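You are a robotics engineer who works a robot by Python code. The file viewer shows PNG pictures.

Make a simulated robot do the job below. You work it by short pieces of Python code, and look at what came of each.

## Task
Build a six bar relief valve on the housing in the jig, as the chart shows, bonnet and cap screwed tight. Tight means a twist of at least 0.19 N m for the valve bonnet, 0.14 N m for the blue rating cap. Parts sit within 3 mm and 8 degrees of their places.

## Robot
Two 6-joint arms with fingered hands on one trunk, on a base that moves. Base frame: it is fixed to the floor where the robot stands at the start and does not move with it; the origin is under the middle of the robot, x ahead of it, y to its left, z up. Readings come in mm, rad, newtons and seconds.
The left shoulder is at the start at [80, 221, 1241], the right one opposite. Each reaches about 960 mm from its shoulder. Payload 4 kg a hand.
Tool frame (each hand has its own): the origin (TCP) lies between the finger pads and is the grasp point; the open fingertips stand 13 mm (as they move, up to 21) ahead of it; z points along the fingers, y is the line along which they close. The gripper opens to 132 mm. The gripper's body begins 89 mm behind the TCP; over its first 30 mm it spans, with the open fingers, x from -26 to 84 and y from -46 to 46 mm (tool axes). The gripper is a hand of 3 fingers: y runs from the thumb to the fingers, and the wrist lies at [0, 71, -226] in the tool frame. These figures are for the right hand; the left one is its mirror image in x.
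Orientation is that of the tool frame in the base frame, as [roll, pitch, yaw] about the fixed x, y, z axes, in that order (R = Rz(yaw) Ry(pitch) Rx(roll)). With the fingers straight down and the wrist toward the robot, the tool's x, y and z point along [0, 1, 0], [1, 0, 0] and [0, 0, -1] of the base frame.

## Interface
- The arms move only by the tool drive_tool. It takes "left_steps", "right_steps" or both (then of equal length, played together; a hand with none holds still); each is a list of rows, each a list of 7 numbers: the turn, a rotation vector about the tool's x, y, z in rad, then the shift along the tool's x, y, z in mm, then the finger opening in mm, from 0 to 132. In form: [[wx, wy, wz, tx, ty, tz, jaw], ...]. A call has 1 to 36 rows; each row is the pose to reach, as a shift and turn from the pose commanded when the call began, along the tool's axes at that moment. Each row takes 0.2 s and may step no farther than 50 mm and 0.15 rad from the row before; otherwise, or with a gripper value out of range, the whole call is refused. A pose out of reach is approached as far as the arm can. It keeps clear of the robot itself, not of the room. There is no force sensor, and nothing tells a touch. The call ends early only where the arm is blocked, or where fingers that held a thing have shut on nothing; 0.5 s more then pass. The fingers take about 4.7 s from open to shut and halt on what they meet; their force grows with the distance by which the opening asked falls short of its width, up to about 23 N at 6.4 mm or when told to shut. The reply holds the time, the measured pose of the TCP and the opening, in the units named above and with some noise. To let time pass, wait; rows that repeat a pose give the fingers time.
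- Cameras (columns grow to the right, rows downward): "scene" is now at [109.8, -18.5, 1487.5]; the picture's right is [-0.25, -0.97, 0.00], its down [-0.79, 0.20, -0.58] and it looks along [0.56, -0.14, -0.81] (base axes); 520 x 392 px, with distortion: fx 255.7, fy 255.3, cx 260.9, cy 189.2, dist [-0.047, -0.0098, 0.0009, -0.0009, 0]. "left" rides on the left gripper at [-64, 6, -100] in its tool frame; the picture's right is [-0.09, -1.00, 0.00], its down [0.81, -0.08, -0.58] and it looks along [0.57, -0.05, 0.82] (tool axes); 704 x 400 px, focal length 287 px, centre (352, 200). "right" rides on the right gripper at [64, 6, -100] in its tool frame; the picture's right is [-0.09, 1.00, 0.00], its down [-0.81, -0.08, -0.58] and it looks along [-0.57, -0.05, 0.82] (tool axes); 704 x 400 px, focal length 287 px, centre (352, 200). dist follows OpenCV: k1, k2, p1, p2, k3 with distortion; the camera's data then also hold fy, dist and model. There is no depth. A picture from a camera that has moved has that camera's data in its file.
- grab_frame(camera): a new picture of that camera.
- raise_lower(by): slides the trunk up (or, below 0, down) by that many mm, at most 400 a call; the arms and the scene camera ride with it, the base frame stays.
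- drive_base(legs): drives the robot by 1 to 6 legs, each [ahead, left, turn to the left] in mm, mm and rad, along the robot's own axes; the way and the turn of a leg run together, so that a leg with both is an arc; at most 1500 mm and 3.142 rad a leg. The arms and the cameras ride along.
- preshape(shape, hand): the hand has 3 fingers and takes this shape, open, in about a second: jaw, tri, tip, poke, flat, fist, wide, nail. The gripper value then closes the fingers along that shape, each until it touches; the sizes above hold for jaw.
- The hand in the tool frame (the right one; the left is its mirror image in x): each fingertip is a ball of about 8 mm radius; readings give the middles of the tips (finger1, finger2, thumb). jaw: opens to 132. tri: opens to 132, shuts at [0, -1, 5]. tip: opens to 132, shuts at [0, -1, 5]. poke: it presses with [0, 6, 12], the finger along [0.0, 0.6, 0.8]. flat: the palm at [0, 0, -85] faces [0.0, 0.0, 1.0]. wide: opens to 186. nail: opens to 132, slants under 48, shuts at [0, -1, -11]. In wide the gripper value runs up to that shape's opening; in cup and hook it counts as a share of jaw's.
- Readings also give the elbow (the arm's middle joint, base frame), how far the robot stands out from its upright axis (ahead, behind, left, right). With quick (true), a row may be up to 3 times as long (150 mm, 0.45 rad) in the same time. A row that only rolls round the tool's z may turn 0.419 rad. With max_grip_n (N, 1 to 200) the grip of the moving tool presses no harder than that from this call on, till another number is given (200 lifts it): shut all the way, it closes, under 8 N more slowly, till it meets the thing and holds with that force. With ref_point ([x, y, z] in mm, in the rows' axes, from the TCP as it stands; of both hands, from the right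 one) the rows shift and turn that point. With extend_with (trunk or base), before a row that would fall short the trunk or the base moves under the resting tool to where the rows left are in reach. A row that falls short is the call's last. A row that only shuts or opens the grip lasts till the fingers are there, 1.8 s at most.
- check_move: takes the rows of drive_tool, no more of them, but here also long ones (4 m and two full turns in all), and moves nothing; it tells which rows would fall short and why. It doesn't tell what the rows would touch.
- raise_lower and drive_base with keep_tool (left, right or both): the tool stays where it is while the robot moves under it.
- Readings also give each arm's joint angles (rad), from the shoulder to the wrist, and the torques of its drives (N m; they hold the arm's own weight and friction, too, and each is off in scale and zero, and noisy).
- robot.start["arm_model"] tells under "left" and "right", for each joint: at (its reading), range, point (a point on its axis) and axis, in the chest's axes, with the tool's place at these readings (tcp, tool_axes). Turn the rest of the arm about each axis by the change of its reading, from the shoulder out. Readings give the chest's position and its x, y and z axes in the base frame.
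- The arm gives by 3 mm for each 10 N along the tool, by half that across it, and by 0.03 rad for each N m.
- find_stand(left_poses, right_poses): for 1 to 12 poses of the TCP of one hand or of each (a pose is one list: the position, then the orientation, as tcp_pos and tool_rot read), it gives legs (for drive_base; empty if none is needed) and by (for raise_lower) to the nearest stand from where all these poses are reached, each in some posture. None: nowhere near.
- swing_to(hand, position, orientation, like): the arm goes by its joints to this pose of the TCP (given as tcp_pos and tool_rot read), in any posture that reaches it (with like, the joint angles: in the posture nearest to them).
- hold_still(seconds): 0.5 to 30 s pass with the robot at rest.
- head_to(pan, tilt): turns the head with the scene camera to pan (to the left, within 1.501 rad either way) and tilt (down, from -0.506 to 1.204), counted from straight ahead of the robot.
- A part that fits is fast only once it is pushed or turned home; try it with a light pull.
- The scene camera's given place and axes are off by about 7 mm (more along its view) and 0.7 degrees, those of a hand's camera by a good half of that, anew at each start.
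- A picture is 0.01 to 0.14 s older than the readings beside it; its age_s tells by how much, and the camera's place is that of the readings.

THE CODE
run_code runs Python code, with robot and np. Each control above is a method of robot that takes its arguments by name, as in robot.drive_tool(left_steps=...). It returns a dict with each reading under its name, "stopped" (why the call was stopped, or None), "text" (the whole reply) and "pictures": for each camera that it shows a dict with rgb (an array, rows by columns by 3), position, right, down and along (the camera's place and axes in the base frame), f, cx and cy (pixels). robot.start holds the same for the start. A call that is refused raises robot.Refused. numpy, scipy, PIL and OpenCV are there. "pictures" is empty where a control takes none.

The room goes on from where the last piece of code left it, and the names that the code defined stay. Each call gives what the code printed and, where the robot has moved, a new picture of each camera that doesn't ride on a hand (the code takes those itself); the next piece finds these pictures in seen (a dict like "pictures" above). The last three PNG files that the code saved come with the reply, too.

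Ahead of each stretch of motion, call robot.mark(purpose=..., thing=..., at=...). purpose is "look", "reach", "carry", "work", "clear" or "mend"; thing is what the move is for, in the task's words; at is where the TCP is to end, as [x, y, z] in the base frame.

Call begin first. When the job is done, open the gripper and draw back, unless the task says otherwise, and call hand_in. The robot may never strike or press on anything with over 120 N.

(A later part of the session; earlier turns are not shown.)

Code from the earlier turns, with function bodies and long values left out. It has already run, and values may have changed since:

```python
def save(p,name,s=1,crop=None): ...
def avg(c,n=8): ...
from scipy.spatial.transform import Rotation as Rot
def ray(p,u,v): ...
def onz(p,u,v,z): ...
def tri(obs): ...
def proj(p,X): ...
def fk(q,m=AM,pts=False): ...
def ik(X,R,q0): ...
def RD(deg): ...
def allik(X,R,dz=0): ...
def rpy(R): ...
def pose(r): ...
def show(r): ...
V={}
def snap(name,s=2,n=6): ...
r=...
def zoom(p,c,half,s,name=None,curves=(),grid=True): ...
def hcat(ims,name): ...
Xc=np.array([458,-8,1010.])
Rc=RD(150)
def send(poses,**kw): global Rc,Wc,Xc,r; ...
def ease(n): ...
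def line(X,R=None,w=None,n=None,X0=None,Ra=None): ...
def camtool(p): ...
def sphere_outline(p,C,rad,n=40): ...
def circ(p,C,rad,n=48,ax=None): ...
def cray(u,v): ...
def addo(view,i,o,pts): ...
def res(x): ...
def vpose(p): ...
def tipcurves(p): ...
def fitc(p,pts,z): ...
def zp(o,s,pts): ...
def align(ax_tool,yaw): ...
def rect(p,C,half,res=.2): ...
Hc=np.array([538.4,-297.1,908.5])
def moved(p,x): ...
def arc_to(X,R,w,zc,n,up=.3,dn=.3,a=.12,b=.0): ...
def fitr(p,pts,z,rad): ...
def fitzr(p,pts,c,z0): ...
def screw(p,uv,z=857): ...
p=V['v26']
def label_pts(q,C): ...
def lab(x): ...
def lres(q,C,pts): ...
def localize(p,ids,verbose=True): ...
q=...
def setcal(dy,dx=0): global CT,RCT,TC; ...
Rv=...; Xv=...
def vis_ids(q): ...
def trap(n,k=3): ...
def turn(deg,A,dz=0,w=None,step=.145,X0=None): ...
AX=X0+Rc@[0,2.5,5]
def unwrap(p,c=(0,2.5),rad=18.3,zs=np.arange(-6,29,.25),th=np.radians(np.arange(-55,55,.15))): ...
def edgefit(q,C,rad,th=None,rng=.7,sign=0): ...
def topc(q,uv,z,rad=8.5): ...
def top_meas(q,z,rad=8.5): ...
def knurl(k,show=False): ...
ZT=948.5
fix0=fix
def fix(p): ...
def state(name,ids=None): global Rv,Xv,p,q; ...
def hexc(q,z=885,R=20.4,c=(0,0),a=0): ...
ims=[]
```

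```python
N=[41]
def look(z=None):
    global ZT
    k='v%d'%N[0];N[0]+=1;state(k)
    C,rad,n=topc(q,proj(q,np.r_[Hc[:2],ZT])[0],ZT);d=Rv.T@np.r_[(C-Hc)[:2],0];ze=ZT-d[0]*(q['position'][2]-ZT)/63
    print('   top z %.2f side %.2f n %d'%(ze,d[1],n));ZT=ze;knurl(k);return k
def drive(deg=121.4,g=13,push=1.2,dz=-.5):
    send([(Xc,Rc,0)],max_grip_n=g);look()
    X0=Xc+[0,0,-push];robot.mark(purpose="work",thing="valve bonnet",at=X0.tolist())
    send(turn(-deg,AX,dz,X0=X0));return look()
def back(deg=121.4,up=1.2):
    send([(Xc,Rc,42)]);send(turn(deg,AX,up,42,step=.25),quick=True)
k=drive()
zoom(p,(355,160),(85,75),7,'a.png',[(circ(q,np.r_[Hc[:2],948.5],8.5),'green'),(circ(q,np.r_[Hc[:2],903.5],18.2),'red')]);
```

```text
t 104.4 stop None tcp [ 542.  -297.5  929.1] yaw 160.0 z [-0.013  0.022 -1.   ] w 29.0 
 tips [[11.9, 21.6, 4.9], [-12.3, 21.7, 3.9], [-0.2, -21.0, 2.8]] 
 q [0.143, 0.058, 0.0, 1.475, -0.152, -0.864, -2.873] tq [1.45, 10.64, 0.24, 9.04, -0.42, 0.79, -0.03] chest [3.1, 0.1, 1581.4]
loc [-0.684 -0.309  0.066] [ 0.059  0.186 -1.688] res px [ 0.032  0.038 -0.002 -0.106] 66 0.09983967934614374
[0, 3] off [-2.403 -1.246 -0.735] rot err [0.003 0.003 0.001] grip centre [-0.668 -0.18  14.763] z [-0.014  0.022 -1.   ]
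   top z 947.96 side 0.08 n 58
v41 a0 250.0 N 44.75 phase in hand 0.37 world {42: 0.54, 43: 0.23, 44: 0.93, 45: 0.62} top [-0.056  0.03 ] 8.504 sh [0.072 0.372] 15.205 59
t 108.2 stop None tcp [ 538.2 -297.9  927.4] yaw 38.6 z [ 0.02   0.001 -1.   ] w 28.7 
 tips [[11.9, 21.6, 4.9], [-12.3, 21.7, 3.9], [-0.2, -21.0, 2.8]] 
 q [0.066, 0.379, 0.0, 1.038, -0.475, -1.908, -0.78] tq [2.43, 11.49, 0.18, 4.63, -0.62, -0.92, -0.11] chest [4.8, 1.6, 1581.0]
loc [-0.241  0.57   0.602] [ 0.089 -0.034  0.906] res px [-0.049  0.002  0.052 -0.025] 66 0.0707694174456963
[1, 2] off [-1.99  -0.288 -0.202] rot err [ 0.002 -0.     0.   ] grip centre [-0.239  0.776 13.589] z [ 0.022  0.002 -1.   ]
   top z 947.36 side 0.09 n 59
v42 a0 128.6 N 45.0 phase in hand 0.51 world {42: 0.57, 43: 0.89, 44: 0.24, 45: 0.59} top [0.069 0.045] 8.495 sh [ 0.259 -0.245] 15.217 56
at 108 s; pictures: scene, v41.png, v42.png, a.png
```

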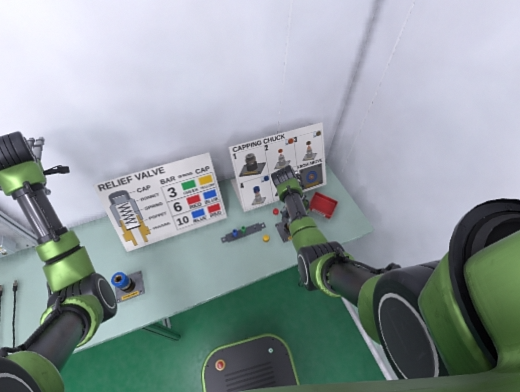

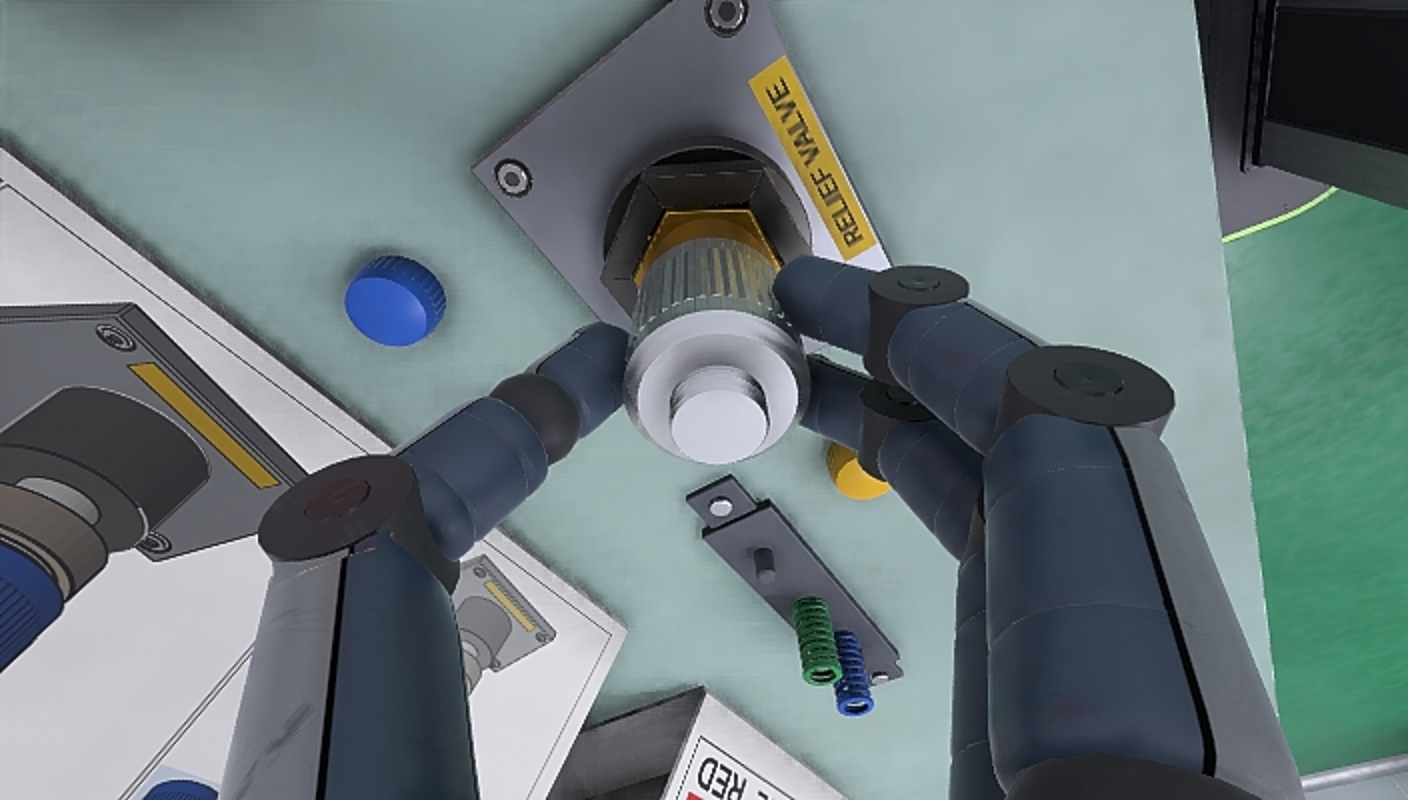

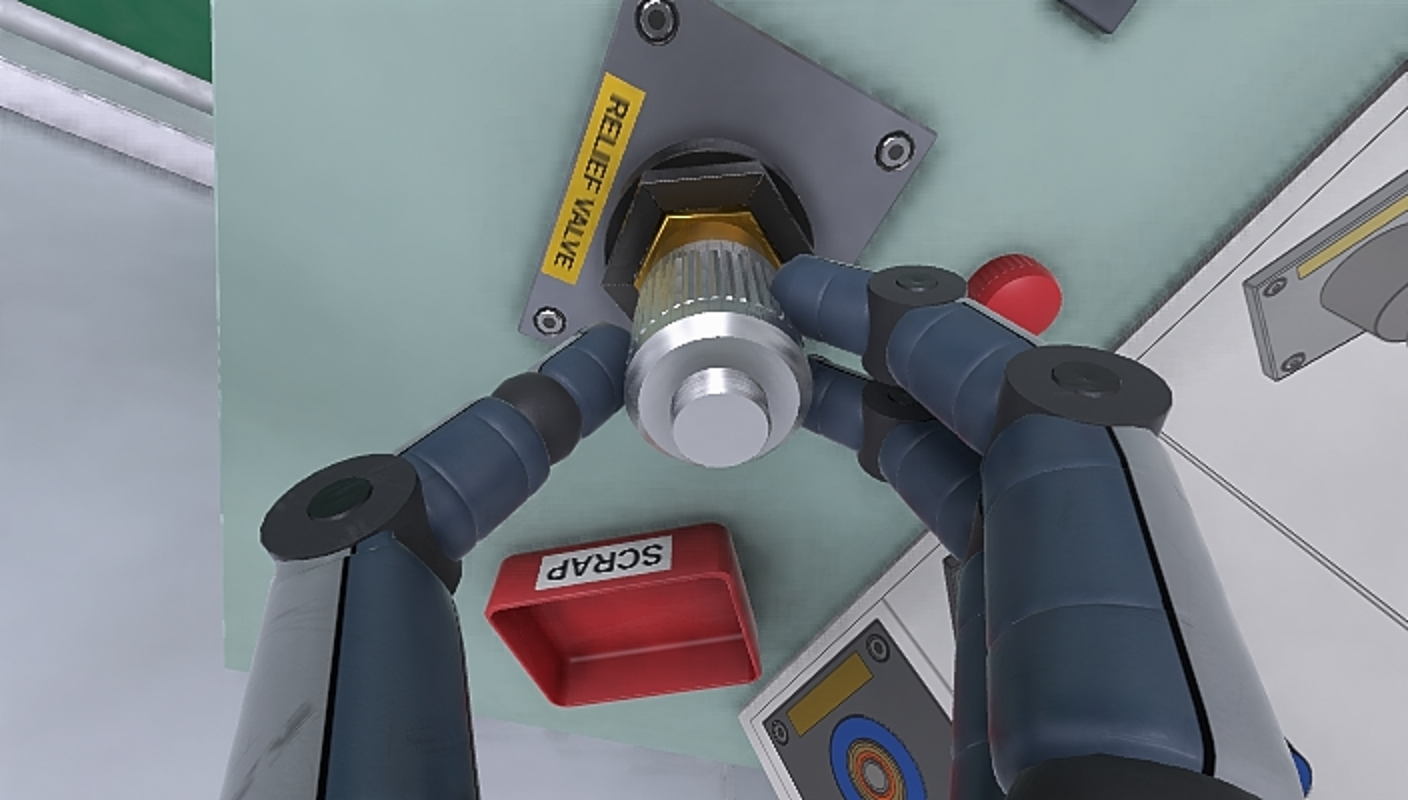

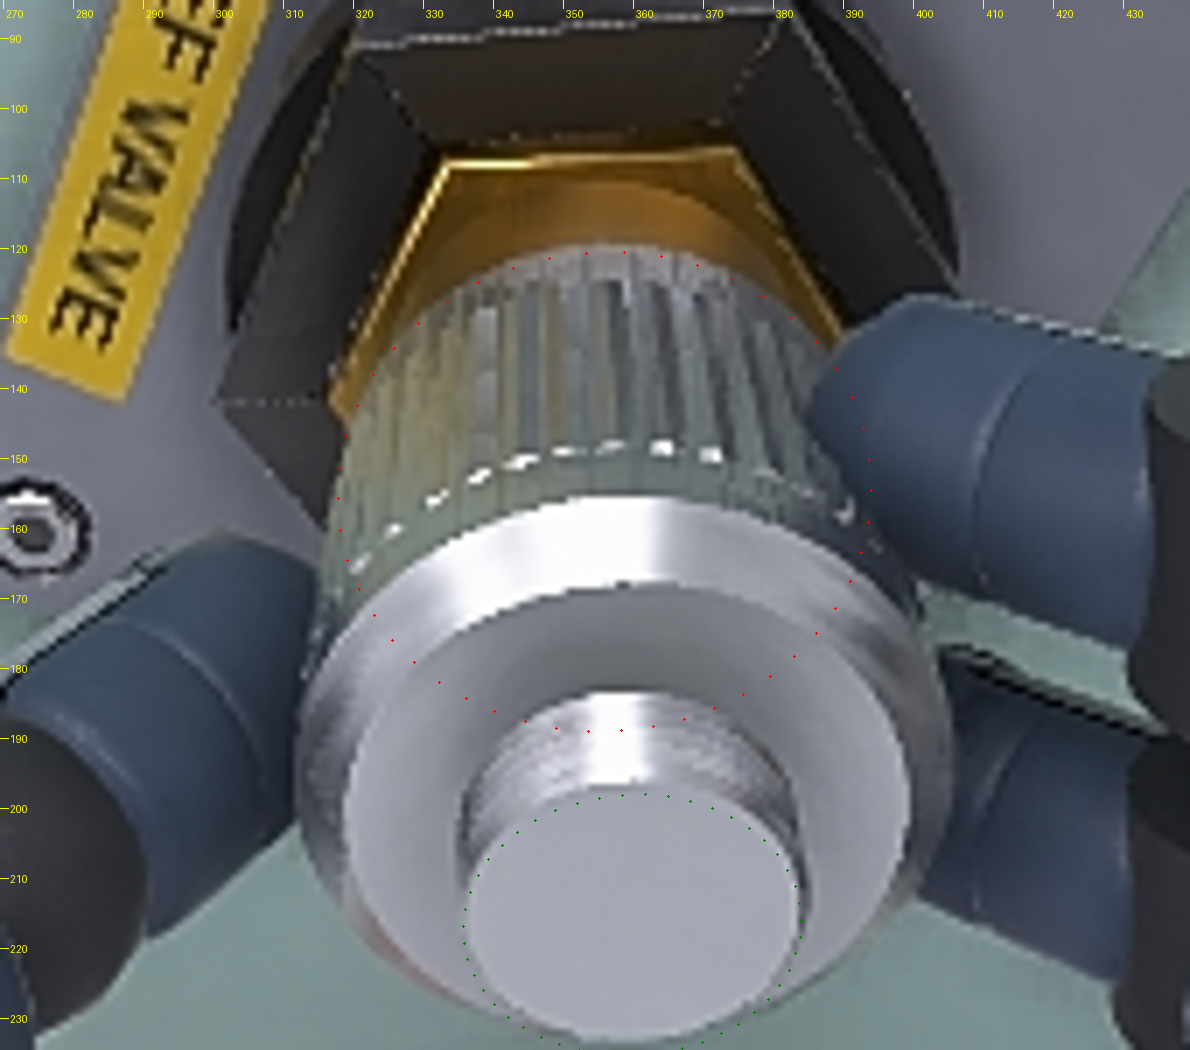

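```python
import io,contextlib,re
def phase(k):
    b=io.StringIO()
    with contextlib.redirect_stdout(b):knurl(k)
    return float(re.search(r'in hand (\S+)',b.getvalue()).group(1))
up=1.2
for i in range(3):
    back(up=up);k=drive(push=0,dz=.3);up=-.8
    dph=(phase(k)-phase('v%d'%(N[0]-2))+.4)%1-.4;ez=Rot.from_matrix(Rv@Rc.T).as_rotvec()[2]
    print('=== stroke',i,'dphase',dph,'ez',ez,'ZT',ZT)
    if not(-.02<dph<.27) or ez>.005 or r['stopped']:break
zoom(p,(355,160),(85,75),7,'a.png',[(circ(q,np.r_[Hc[:2],948.5],8.5),'green'),(circ(q,np.r_[Hc[:2],903.5],18.2),'red')]);
```

```text
t 109.5 stop None tcp [ 538.  -297.4  926.7] yaw 38.6 z [ 0.022  0.004 -1.   ] w 40.6 
 tips [[12.1, 28.9, 5.2], [-12.7, 28.6, 4.3], [0.5, -30.2, 4.0]] 
 q [0.066, 0.379, 0.0, 1.035, -0.475, -1.906, -0.782] tq [1.13, 15.25, 0.69, 7.24, -0.62, -0.2, 0.0] chest [4.5, 1.4, 1581.0]
t 112.2 stop None tcp [ 542.1 -296.9  928.4] yaw 159.9 z [-0.012  0.013 -1.   ] w 42.3 
 tips [[12.1, 28.9, 5.2], [-12.7, 28.6, 4.3], [0.5, -30.2, 4.0]] 
 q [0.14, 0.059, 0.0, 1.47, -0.162, -0.86, -2.866] tq [1.73, 9.37, 0.13, 8.15, -0.31, 0.65, -0.07] chest [4.1, 1.1, 1580.1]
t 113.9 stop None tcp [ 542.4 -296.7  926.8] yaw 159.9 z [-0.013  0.015 -1.   ] w 27.8 
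 tips [[11.6, 22.4, 6.6], [-12.0, 22.5, 5.0], [-0.4, -21.8, 3.7]] 
 q [0.14, 0.058, 0.0, 1.47, -0.162, -0.86, -2.864] tq [0.8, 10.48, 0.32, 9.07, -0.25, 0.74, 0.07] chest [4.0, 0.8, 1580.1]
loc [-0.46  -0.102 -0.603] [ 0.137  0.241 -0.856] res px [ 0.01  -0.04   0.072 -0.066] 66 0.10089005265788804
[0, 3] off [-2.234 -1.01  -1.402] rot err [-0.005  0.004 -0.002] grip centre [-0.5    0.024 13.591] z [-0.015  0.014 -1.   ]
   top z 947.86 side 0.15 n 60
v43 a0 249.9 N 45.25 phase in hand 0.03 world {42: 0.21, 43: 0.89, 44: 0.57, 45: 0.26} top [-0.154  0.047] 8.467 sh [-0.     0.349] 15.13 59
t 118.4 stop None tcp [ 539.2 -298.   928.1] yaw 38.8 z [ 0.022  0.001 -1.   ] w 28.2 
 tips [[11.5, 21.4, 5.4], [-12.0, 22.5, 5.0], [-0.2, -21.5, 2.9]] 
 q [0.065, 0.377, 0.0, 1.04, -0.475, -1.909, -0.78] tq [1.29, 14.55, 0.28, 7.76, -0.72, -0.86, 0.02] chest [5.3, 0.3, 1581.0]
loc [-0.444  0.601 -1.237] [0.018 0.039 0.03 ] res px [ 0.137 -0.034 -0.008 -0.006] 66 0.08451764199655089
[1, 2] off [-2.247 -0.297 -2.039] rot err [ 0.003 -0.001 -0.   ] grip centre [-0.488  0.77  13.255] z [ 0.023  0.002 -1.   ]
   top z 946.47 side -0.28 n 57
v44 a0 128.6 N 44.5 phase in hand 0.1 world {42: 0.11, 43: 0.46, 44: 0.82, 45: 0.17} top [-0.226 -0.199] 8.622 sh [ 0.074 -0.48 ] 15.349 56
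=== stroke 0 dphase 0.09000000000000002 ez -0.0002078499790395977 ZT 946.4725298809153
t 120.6 stop None tcp [ 538.8 -298.   928.5] yaw 38.6 z [ 0.021 -0.001 -1.   ] w 43.0 
 tips [[12.4, 28.9, 4.6], [-12.3, 29.5, 4.5], [0.8, -30.7, 4.2]] 
 q [0.065, 0.379, 0.0, 1.038, -0.476, -1.909, -0.78] tq [1.64, 14.33, -0.09, 7.58, -0.67, -0.37, -0.06] chest [4.8, 0.5, 1581.0]
t 123.3 stop None tcp [ 542.2 -296.2  927.7] yaw 160.1 z [-0.014  0.016 -1.   ] w 43.3 
 tips [[12.4, 28.9, 4.6], [-12.3, 29.5, 4.5], [0.8, -30.7, 4.2]] 
 q [0.14, 0.058, 0.0, 1.471, -0.164, -0.862, -2.864] tq [1.59, 8.94, 0.14, 8.42, -0.25, 0.7, -0.1] chest [4.4, 0.5, 1581.1]
t 124.9 stop None tcp [ 542.  -296.1  927.5] yaw 159.8 z [-0.015  0.014 -1.   ] w 29.4 
 tips [[11.7, 22.0, 5.0], [-11.6, 22.1, 4.7], [0.1, -23.3, 2.7]] 
 q [0.14, 0.058, 0.0, 1.471, -0.164, -0.864, -2.862] tq [1.44, 9.95, 0.19, 8.51, -0.38, 0.65, -0.06] chest [4.4, 0.6, 1581.1]
loc [-0.765 -0.38   0.28 ] [ 0.137  0.306 -0.873] res px [-0.086  0.031  0.048 -0.131] 66 0.10288585906795872
[0, 3] off [-2.545 -1.289 -0.519] rot err [-0.004  0.004 -0.003] grip centre [-0.813 -0.247 13.975] z [-0.016  0.015 -1.   ]
   top z 947.07 side 0.00 n 58
v45 a0 249.8 N 44.75 phase in hand 0.7 world {42: 0.85, 43: 0.54, 44: 0.23, 45: 0.92} top [-0.027 -0.007] 8.497 sh [0.128 0.318] 15.195 56
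t 128.7 stop None tcp [ 538.7 -297.6  928. ] yaw 38.6 z [ 0.026 -0.002 -1.   ] w 28.0 
 tips [[11.7, 22.0, 5.0], [-11.8, 21.9, 5.2], [-0.9, -22.2, 3.1]] 
 q [0.065, 0.375, 0.0, 1.045, -0.476, -1.908, -0.778] tq [2.65, 13.34, 0.02, 6.23, -0.89, -0.97, -0.08] chest [5.6, 1.6, 1580.1]
loc [-0.345  0.453 -0.384] [ 0.149 -0.104 -0.133] res px [-0.009 -0.141  0.001  0.108] 66 0.06737738333936642
[1, 2] off [-2.142 -0.437 -1.188] rot err [-0.001 -0.004  0.001] grip centre [-0.373  0.612 13.606] z [ 0.025 -0.001 -1.   ]
   top z 946.38 side -0.11 n 57
v46 a0 128.6 N 45.0 phase in hand 0.78 world {42: 0.83, 43: 0.16, 44: 0.5, 45: 0.84} top [-0.092 -0.091] 8.523 sh [ 0.125 -0.45 ] 15.226 55
=== stroke 1 dphase 0.09000000000000008 ez 0.0005761033133848146 ZT 946.3829524553795
t 129.9 stop None tcp [ 538.2 -296.3  928.6] yaw 38.8 z [ 0.022 -0.004 -1.   ] w 42.8 
 tips [[12.1, 29.4, 4.8], [-12.2, 30.0, 4.7], [0.8, -29.5, 4.4]] 
 q [0.065, 0.375, 0.0, 1.044, -0.478, -1.908, -0.782] tq [1.28, 14.82, 0.05, 6.78, -0.6, -0.25, -0.01] chest [3.3, 0.9, 1579.9]
t 132.6 stop None tcp [ 542.  -297.6  928.7] yaw 160.0 z [-0.013  0.014 -1.   ] w 42.4 
 tips [[12.1, 29.4, 4.8], [-12.4, 29.3, 5.5], [0.8, -29.5, 4.4]] 
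 q [0.14, 0.058, 0.0, 1.47, -0.164, -0.859, -2.866] tq [1.88, 8.84, 0.21, 7.25, -0.28, 0.66, -0.07] chest [3.0, -0.1, 1580.1]
t 134.1 stop None tcp [ 542.  -297.1  927. ] yaw 159.9 z [-0.015  0.016 -1.   ] w 29.5 
 tips [[12.2, 21.5, 4.4], [-11.4, 21.6, 4.1], [0.1, -22.1, 3.3]] 
 q [0.141, 0.058, 0.0, 1.468, -0.162, -0.859, -2.864] tq [1.13, 11.03, 0.42, 8.68, -0.37, 0.86, 0.01] chest [2.9, -0.1, 1580.1]
loc [-0.489 -0.528 -0.272] [ 0.128  0.267 -0.308] res px [-0.123 -0.024  0.09  -0.06 ] 66 0.11387751077517289
[0, 3] off [-2.298 -1.424 -1.071] rot err [-0.003  0.004 -0.002] grip centre [-0.564 -0.381 12.923] z [-0.015  0.016 -1.   ]
   top z 946.50 side 0.00 n 58
v47 a0 249.9 N 44.5 phase in hand 0.32 world {42: 0.48, 43: 0.17, 44: 0.86, 45: 0.54} top [-0.002  0.002] 8.499 sh [0.127 0.329] 15.2 58
t 138.8 stop None tcp [ 538.3 -296.9  927.9] yaw 38.7 z [ 0.022  0.002 -1.   ] w 29.1 
 tips [[12.2, 21.9, 5.2], [-12.3, 21.5, 5.7], [0.1, -22.1, 3.3]] 
 q [0.063, 0.379, 0.0, 1.04, -0.475, -1.911, -0.778] tq [0.62, 15.69, 0.0, 8.06, -0.85, -0.77, -0.06] chest [4.9, 0.1, 1580.5]
loc [-0.322  1.461  0.098] [ 0.055 -0.002 -0.043] res px [ 0.077 -0.106 -0.015  0.028] 66 0.08433232496162134
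[1, 2] off [-2.124  0.565 -0.705] rot err [ 0.004 -0.    -0.001] grip centre [-0.37   1.638 13.589] z [ 0.022  0.004 -1.   ]
   top z 945.16 side 0.20 n 55
v48 a0 128.6 N 43.75 phase in hand 0.38 world {42: 0.4, 43: 0.74, 44: 0.09, 45: 0.45} top [0.15  0.083] 8.748 sh [ 0.338 -0.267] 15.577 56
=== stroke 2 dphase 0.09000000000000002 ez -0.0005436841000730576 ZT 945.1583018237708
at 139 s; pictures: scene, v47.png, v48.png, a.png
```

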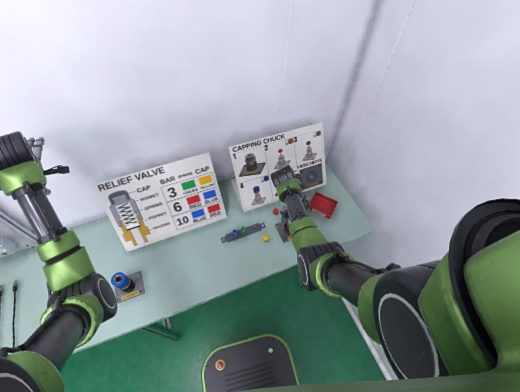

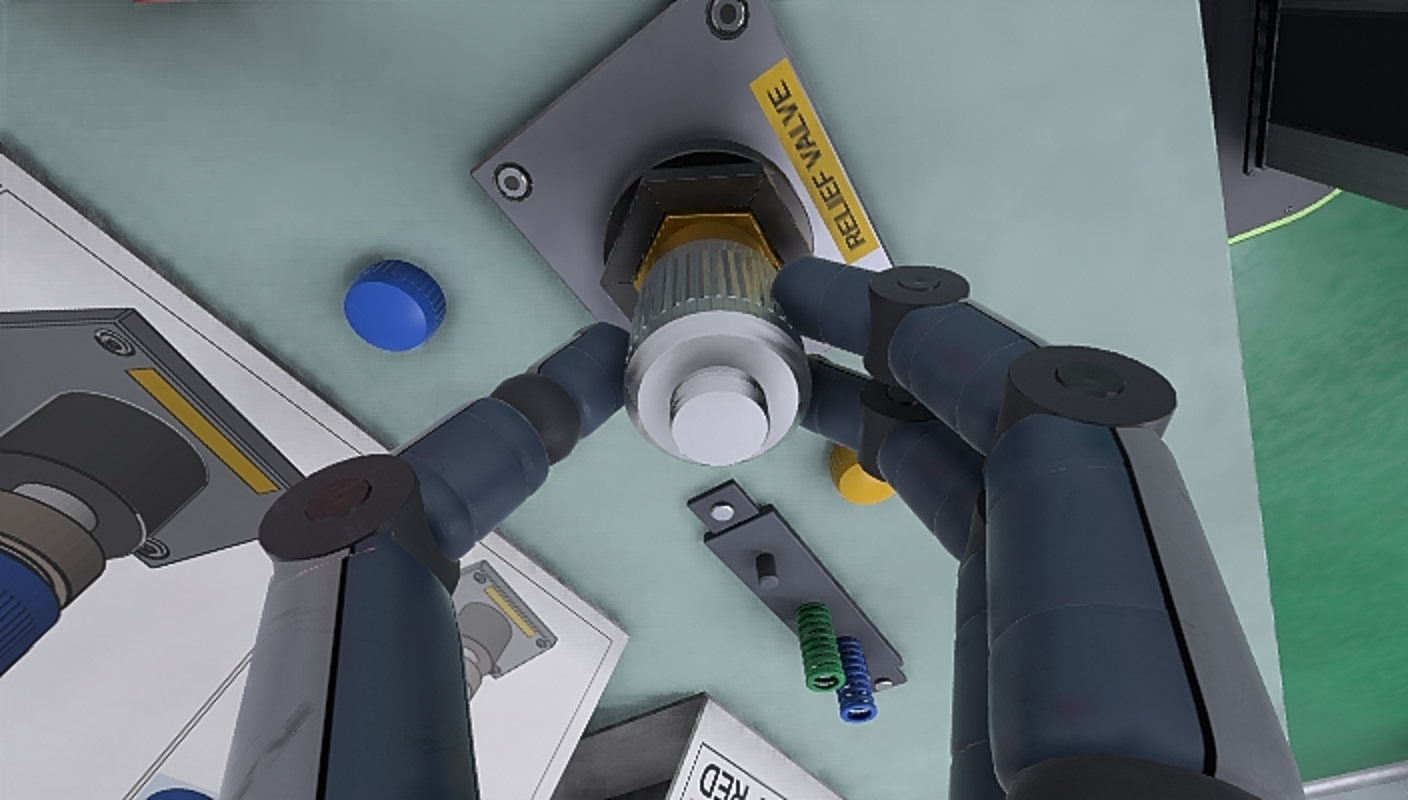

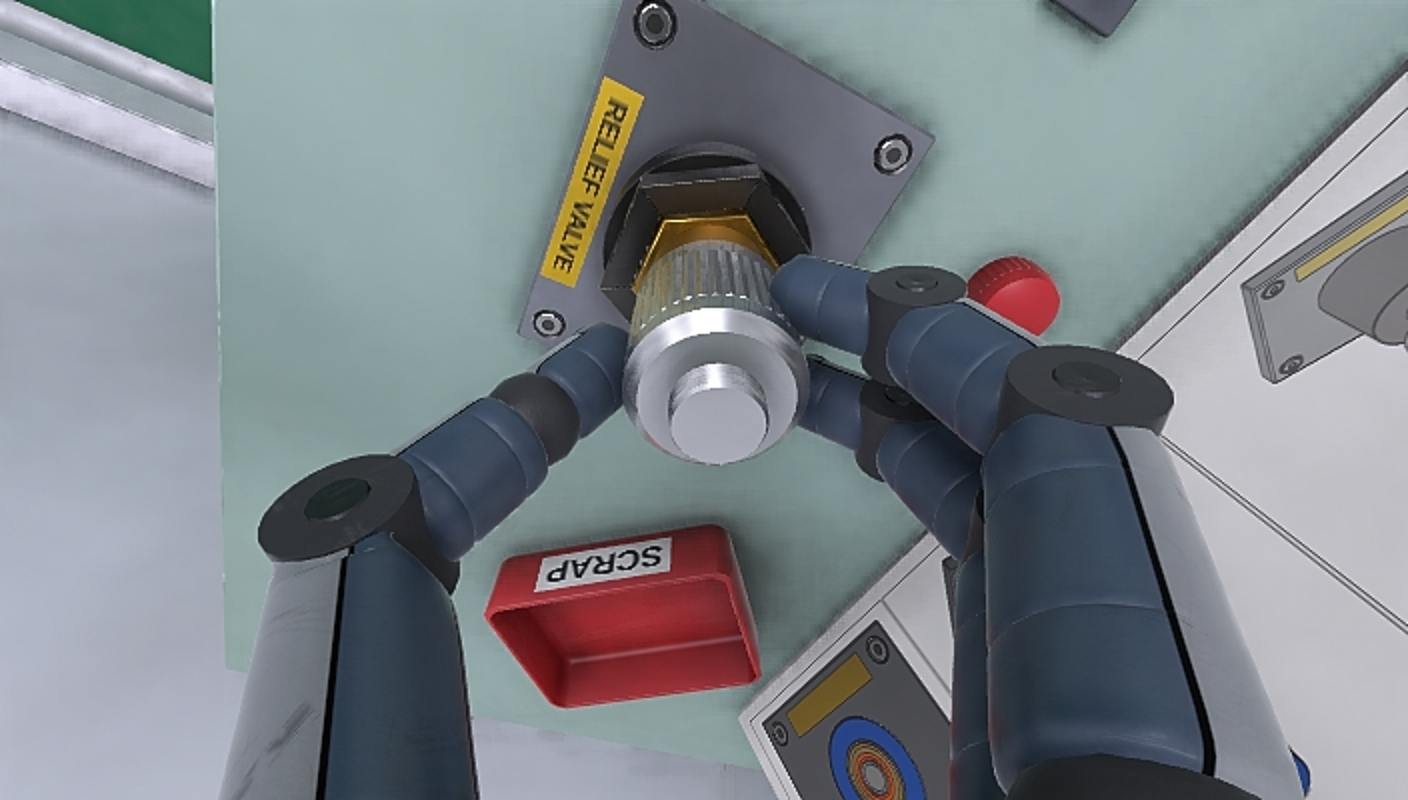

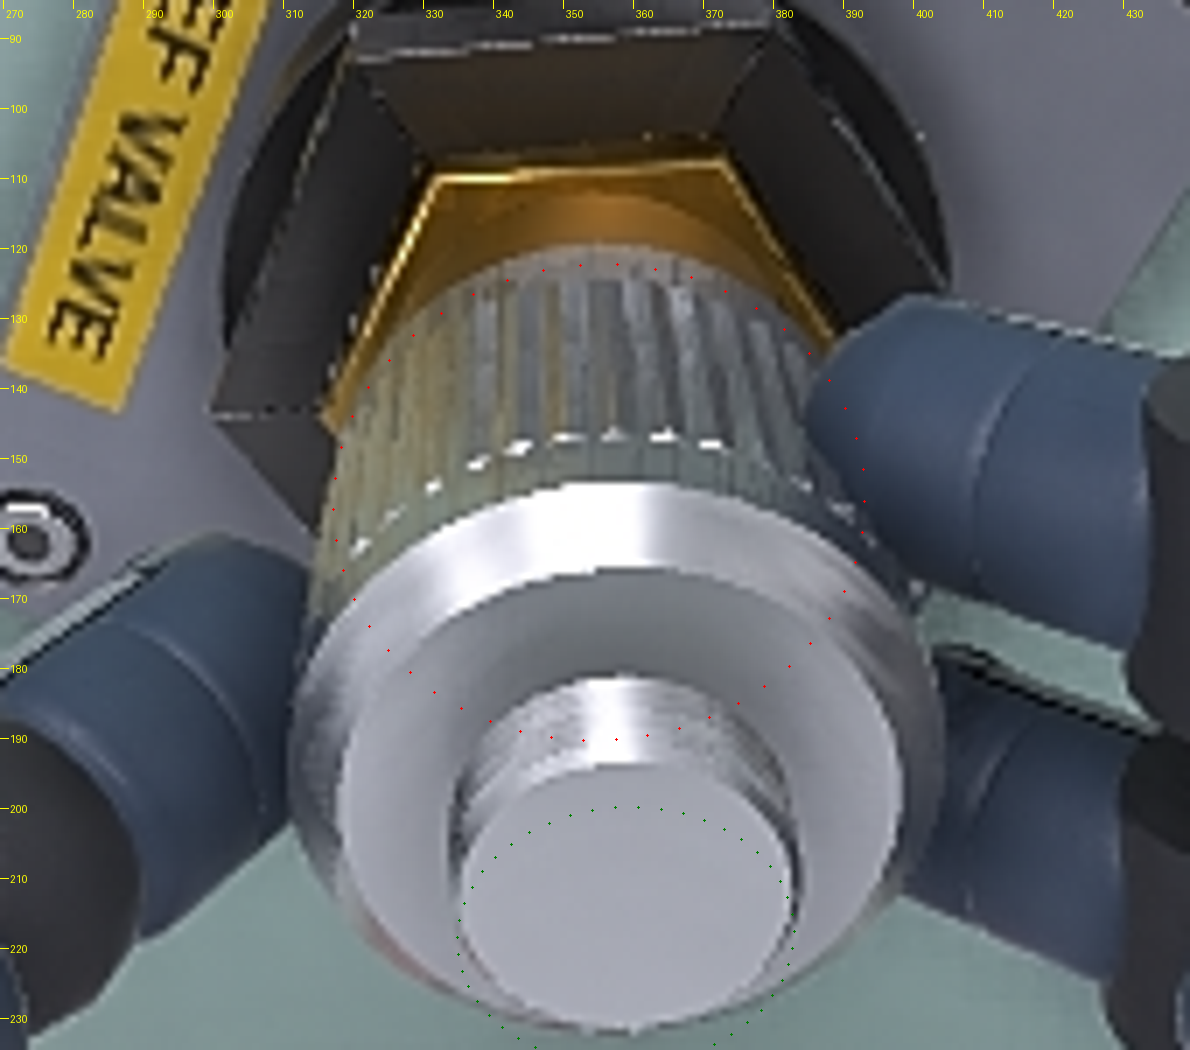

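```python
ZT=946.0
for i in range(4):
    back(up=up);k=drive(push=0,dz=-.8);up=.3
    dph=(phase(k)-phase('v%d'%(N[0]-2))+.4)%1-.4;ez=Rot.from_matrix(Rv@Rc.T).as_rotvec()[2]
    print('=== stroke',i,'dphase',dph,'ez',ez,'ZT',ZT)
    if not(-.02<dph<.25) or ez>.0045 or r['stopped']:break
zoom(p,(355,160),(85,75),7,'a.png',[(circ(q,np.r_[Hc[:2],948.5],8.5),'green'),(circ(q,np.r_[Hc[:2],903.5],18.2),'red')]);
```

```text
[[11.9, 29.7, 5.3], [-12.8, 28.9, 5.6], [0.0, -30.4, 4.3]] 
 q [0.065, 0.379, 0.0, 1.038, -0.475, -1.911, -0.778] tq [1.93, 14.88, 0.12, 6.82, -0.61, -0.2, 0.04] chest [5.1, 0.8, 1580.4]
t 143.5 stop None tcp [ 542.3 -296.9  926.5] yaw 160.0 z [-0.01   0.012 -1.   ] w 40.7 
 tips [[11.9, 29.7, 5.3], [-12.8, 28.9, 5.6], [0.0, -30.4, 4.3]] 
 q [0.141, 0.058, 0.0, 1.47, -0.166, -0.855, -2.862] tq [1.91, 8.9, 0.01, 8.36, -0.31, 0.58, -0.07] chest [2.9, 0.2, 1581.4]
t 144.8 stop None tcp [ 543.2 -298.7  926.4] yaw 159.9 z [-0.009  0.014 -1.   ] w 28.4 
 tips [[12.1, 22.7, 5.0], [-12.7, 23.3, 4.4], [-0.1, -21.7, 2.5]] 
 q [0.141, 0.058, 0.0, 1.468, -0.166, -0.853, -2.861] tq [1.65, 10.22, 0.15, 9.55, -0.41, 0.77, -0.04] chest [3.2, 0.1, 1581.4]
loc [-0.215 -1.023 -0.29 ] [ 0.045  0.21  -1.086] res px [-0.029  0.073 -0.004 -0.156] 66 0.09144774611788116
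[0, 3] off [-1.973 -1.946 -1.093] rot err [-0.004  0.    -0.004] grip centre [-0.219 -0.902 12.391] z [-0.011  0.015 -1.   ]
   top z 945.97 side 0.29 n 58
v49 a0 249.7 N 44.5 phase in hand 0.93 world {42: 0.06, 43: 0.76, 44: 0.45, 45: 0.14} top [-0.272  0.109] 8.507 sh [-0.1    0.457] 15.23 59
t 148.7 stop None tcp [ 536.9 -297.9  925.3] yaw 38.8 z [ 0.022 -0.001 -1.   ] w 27.9 
 tips [[12.1, 22.7, 5.0], [-12.2, 22.1, 5.3], [-0.3, -21.5, 4.4]] 
 q [0.065, 0.375, 0.0, 1.038, -0.476, -1.902, -0.778] tq [2.36, 13.72, -0.61, 6.33, -0.74, -0.89, -0.07] chest [4.9, 0.1, 1580.4]
loc [-0.937  0.461 -0.02 ] [ 0.187 -0.082  0.064] res px [-0.023 -0.019  0.05   0.038] 66 0.0658533872514488
[1, 2] off [-2.726 -0.418 -0.827] rot err [ 0.    -0.002  0.002] grip centre [-0.969  0.639 11.864] z [ 0.023 -0.    -1.   ]
   top z 945.32 side -0.18 n 57
v50 a0 128.7 N 44.5 phase in hand 0.97 world {42: 0.0, 43: 0.35, 44: 0.69, 45: 0.04} top [-0.141 -0.132] 8.523 sh [ 0.105 -0.469] 15.265 58
=== stroke 0 dphase 0.04999999999999993 ez 0.001635428536316077 ZT 945.3206748812845
t 149.8 stop None tcp [ 535.8 -297.9  926.5] yaw 38.6 z [ 0.022 -0.002 -1.   ] w 42.1 
 tips [[11.8, 28.1, 5.7], [-12.0, 30.0, 5.1], [-0.2, -28.9, 4.5]] 
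 q [0.065, 0.377, 0.0, 1.037, -0.476, -1.906, -0.778] tq [1.46, 15.24, 0.28, 6.83, -0.6, -0.21, -0.05] chest [4.4, 0.5, 1580.5]
t 152.6 stop None tcp [ 543.3 -297.8  926.9] yaw 160.0 z [-0.015  0.015 -1.   ] w 43.2 
 tips [[11.8, 28.1, 5.7], [-11.8, 28.2, 4.1], [0.9, -29.6, 4.4]] 
 q [0.141, 0.058, 0.0, 1.468, -0.164, -0.859, -2.866] tq [1.33, 9.31, -0.04, 8.38, -0.35, 0.64, 0.01] chest [3.9, 0.4, 1580.5]
t 153.9 stop None tcp [ 541.7 -297.8  926.8] yaw 159.9 z [-0.015  0.015 -1.   ] w 29.5 
 tips [[12.3, 21.2, 4.7], [-11.9, 21.9, 5.0], [0.1, -22.4, 3.4]] 
 q [0.141, 0.058, 0.0, 1.466, -0.164, -0.859, -2.862] tq [1.57, 10.19, 0.26, 8.64, -0.45, 0.87, -0.03] chest [3.9, 0.4, 1580.5]
loc [-0.868 -0.654  0.34 ] [ 0.098  0.241 -0.243] res px [-0.069  0.047  0.029 -0.091] 66 0.09269294940880891
[0, 3] off [-2.678 -1.55  -0.461] rot err [-0.004  0.004 -0.003] grip centre [-0.941 -0.508 12.531] z [-0.015  0.015 -1.   ]
   top z 945.53 side 0.11 n 59
v51 a0 249.8 N 44.25 phase in hand 0.46 world {42: 0.58, 43: 0.29, 44: 1.0, 45: 0.7} top [-0.113  0.036] 8.54 sh [0.045 0.355] 15.21 56
t 157.8 stop None tcp [ 538.4 -297.2  925.8] yaw 38.4 z [ 0.021 -0.003 -1.   ] w 28.8 
 tips [[12.3, 21.2, 4.7], [-11.9, 21.9, 5.0], [0.1, -22.4, 3.4]] 
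 q [0.065, 0.38, 0.0, 1.03, -0.475, -1.906, -0.773] tq [2.34, 12.06, 0.33, 5.73, -0.84, -0.87, -0.07] chest [5.2, 0.1, 1581.5]
loc [-0.45   0.8    0.429] [ 0.194 -0.088  0.462] res px [-0.071  0.002  0.077  0.002] 66 0.0565374526006644
[1, 2] off [-2.217 -0.064 -0.378] rot err [-0.001  0.001 -0.004] grip centre [-0.463  0.976 11.806] z [ 0.021 -0.001 -1.   ]
   top z 944.73 side -0.31 n 59
v52 a0 128.4 N 45.0 phase in hand 0.64 world {42: 0.64, 43: 0.98, 44: 0.33, 45: 0.68} top [-0.25  -0.216] 8.552 sh [ 0.001 -0.546] 15.298 57
=== stroke 1 dphase 0.19000000000000006 ez -0.0038612469016661086 ZT 944.7268148950051
t 159.0 stop None tcp [ 536.7 -298.3  925.6] yaw 38.5 z [ 0.018 -0.004 -1.   ] w 41.2 
 tips [[11.9, 28.9, 5.1], [-12.1, 28.3, 5.3], [0.2, -29.4, 3.7]] 
 q [0.063, 0.382, 0.0, 1.028, -0.475, -1.906, -0.773] tq [0.85, 14.47, -0.01, 6.88, -0.61, -0.26, -0.03] chest [4.2, 0.7, 1580.1]
t 161.8 stop None tcp [ 541.8 -297.6  924.8] yaw 160.1 z [-0.014  0.018 -1.   ] w 41.5 
 tips [[11.9, 28.9, 5.1], [-12.1, 28.3, 5.3], [0.0, -29.6, 3.6]] 
 q [0.14, 0.061, 0.0, 1.461, -0.162, -0.855, -2.864] tq [1.93, 9.11, 0.05, 8.7, -0.28, 0.5, -0.05] chest [4.8, 0.2, 1580.4]
t 163.1 stop None tcp [ 541.5 -298.1  924.9] yaw 159.9 z [-0.014  0.018 -1.   ] w 27.6 
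 tips [[12.7, 22.1, 5.4], [-12.8, 22.4, 5.0], [0.1, -23.0, 2.1]] 
 q [0.14, 0.059, 0.0, 1.463, -0.162, -0.859, -2.864] tq [1.11, 9.79, 0.08, 8.33, -0.37, 0.61, 0.01] chest [5.1, -0.0, 1580.4]
loc [-0.32  -0.193  0.193] [ 0.083  0.17  -0.416] res px [-0.019 -0.006  0.046 -0.042] 66 0.11000512811921423
[0, 3] off [-2.113 -1.096 -0.606] rot err [-0.002  0.006 -0.002] grip centre [-0.388 -0.047 11.893] z [-0.017  0.017 -1.   ]
   top z 945.08 side 0.25 n 59
v53 a0 249.9 N 44.25 phase in hand 0.16 world {42: 0.32, 43: 0.01, 44: 0.7, 45: 0.39} top [-0.24   0.083] 8.493 sh [-0.076  0.428] 15.199 59
t 167.1 stop None tcp [ 539.5 -297.4  924.6] yaw 38.6 z [ 0.02 -0.   -1.  ] w 28.3 
 tips [[12.7, 22.1, 5.4], [-12.8, 22.4, 5.0], [-0.3, -21.7, 4.0]] 
 q [0.065, 0.382, 0.0, 1.026, -0.473, -1.901, -0.773] tq [1.96, 12.55, 0.15, 5.26, -0.39, -0.91, -0.08] chest [5.3, 0.7, 1580.1]
loc [-0.396  0.385  0.223] [ 0.138 -0.096 -0.242] res px [ 0.012 -0.028  0.024  0.062] 66 0.06501419502350032
[1, 2] off [-2.199 -0.51  -0.58 ] rot err [ 0.002 -0.    -0.001] grip centre [-0.444  0.549 11.111] z [ 0.022  0.002 -1.   ]
   top z 944.08 side -0.23 n 56
v54 a0 128.5 N 44.75 phase in hand 0.24 world {42: 0.28, 43: 0.61, 44: 0.95, 45: 0.3} top [-0.185 -0.166] 8.591 sh [ 0.074 -0.468] 15.341 58
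=== stroke 2 dphase 0.08999999999999997 ez -0.001371768973347031 ZT 944.0827759596849
t 168.2 stop None tcp [ 539.  -297.   924.5] yaw 38.5 z [ 0.02  -0.001 -1.   ] w 42.1 
 tips [[12.1, 29.6, 5.5], [-11.7, 29.5, 5.3], [-0.8, -28.3, 4.3]] 
 q [0.065, 0.384, 0.0, 1.023, -0.473, -1.902, -0.775] tq [1.13, 15.16, 0.12, 6.66, -0.57, -0.24, 0.0] chest [5.1, 0.7, 1580.0]
t 171.0 stop None tcp [ 541.2 -297.8  927. ] yaw 160.1 z [-0.008  0.022 -1.   ] w 42.4 
 tips [[12.1, 29.6, 5.5], [-11.7, 29.5, 5.3], [0.1, -29.8, 4.0]] 
 q [0.145, 0.056, 0.0, 1.466, -0.154, -0.85, -2.869] tq [0.29, 10.05, 0.06, 8.04, -0.44, 0.58, 0.04] chest [4.3, -0.2, 1580.3]
t 172.2 stop None tcp [ 541.6 -296.1  924.6] yaw 159.9 z [-0.008  0.021 -1.   ] w 29.0 
 tips [[12.0, 22.0, 4.2], [-11.4, 20.7, 5.2], [-0.1, -23.0, 4.3]] 
 q [0.141, 0.056, 0.0, 1.463, -0.159, -0.85, -2.864] tq [1.78, 10.19, 0.3, 8.46, -0.42, 0.6, 0.05] chest [4.5, -0.2, 1580.3]
loc [-0.888  0.233 -0.473] [ 0.094  0.259 -1.2  ] res px [-0.092  0.364 -0.018 -0.247] 66 0.11492647119843125
[0, 3] off [-2.643 -0.689 -1.274] rot err [ 0.002  0.001 -0.002] grip centre [-0.898  0.377 10.718] z [-0.012  0.02  -1.   ]
   top z 944.50 side 0.16 n 59
v55 a0 249.9 N 44.25 phase in hand 0.73 world {42: 0.87, 43: 0.57, 44: 0.27, 45: 0.96} top [-0.164  0.047] 8.499 sh [0.004 0.403] 15.195 59
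t 176.0 stop None tcp [ 539.4 -298.9  923.9] yaw 38.8 z [ 0.025 -0.001 -1.   ] w 28.1 
 tips [[12.0, 22.0, 4.2], [-11.4, 21.9, 5.1], [-0.2, -22.8, 3.5]] 
 q [0.066, 0.379, 0.0, 1.031, -0.475, -1.899, -0.775] tq [2.18, 13.09, 0.18, 5.62, -0.81, -1.15, -0.04] chest [5.8, 0.0, 1579.9]
loc [-0.359  0.259  0.128] [ 0.188 -0.09   0.479] res px [-0.052 -0.044  0.052  0.024] 66 0.08074827073097067
[1, 2] off [-2.125 -0.605 -0.678] rot err [ 0.    -0.002 -0.   ] grip centre [-0.364  0.45  10.514] z [ 0.024  0.    -1.   ]
   top z 943.38 side -0.25 n 57
v56 a0 128.6 N 44.0 phase in hand 0.87 world {42: 0.91, 43: 0.25, 44: 0.59, 45: 0.93} top [-0.204 -0.183] 8.595 sh [ 0.065 -0.506] 15.359 56
=== stroke 3 dphase 0.15000000000000002 ez -2.4396448408689342e-05 ZT 943.3823611677619
at 176 s; pictures: scene, v55.png, v56.png, a.png
```

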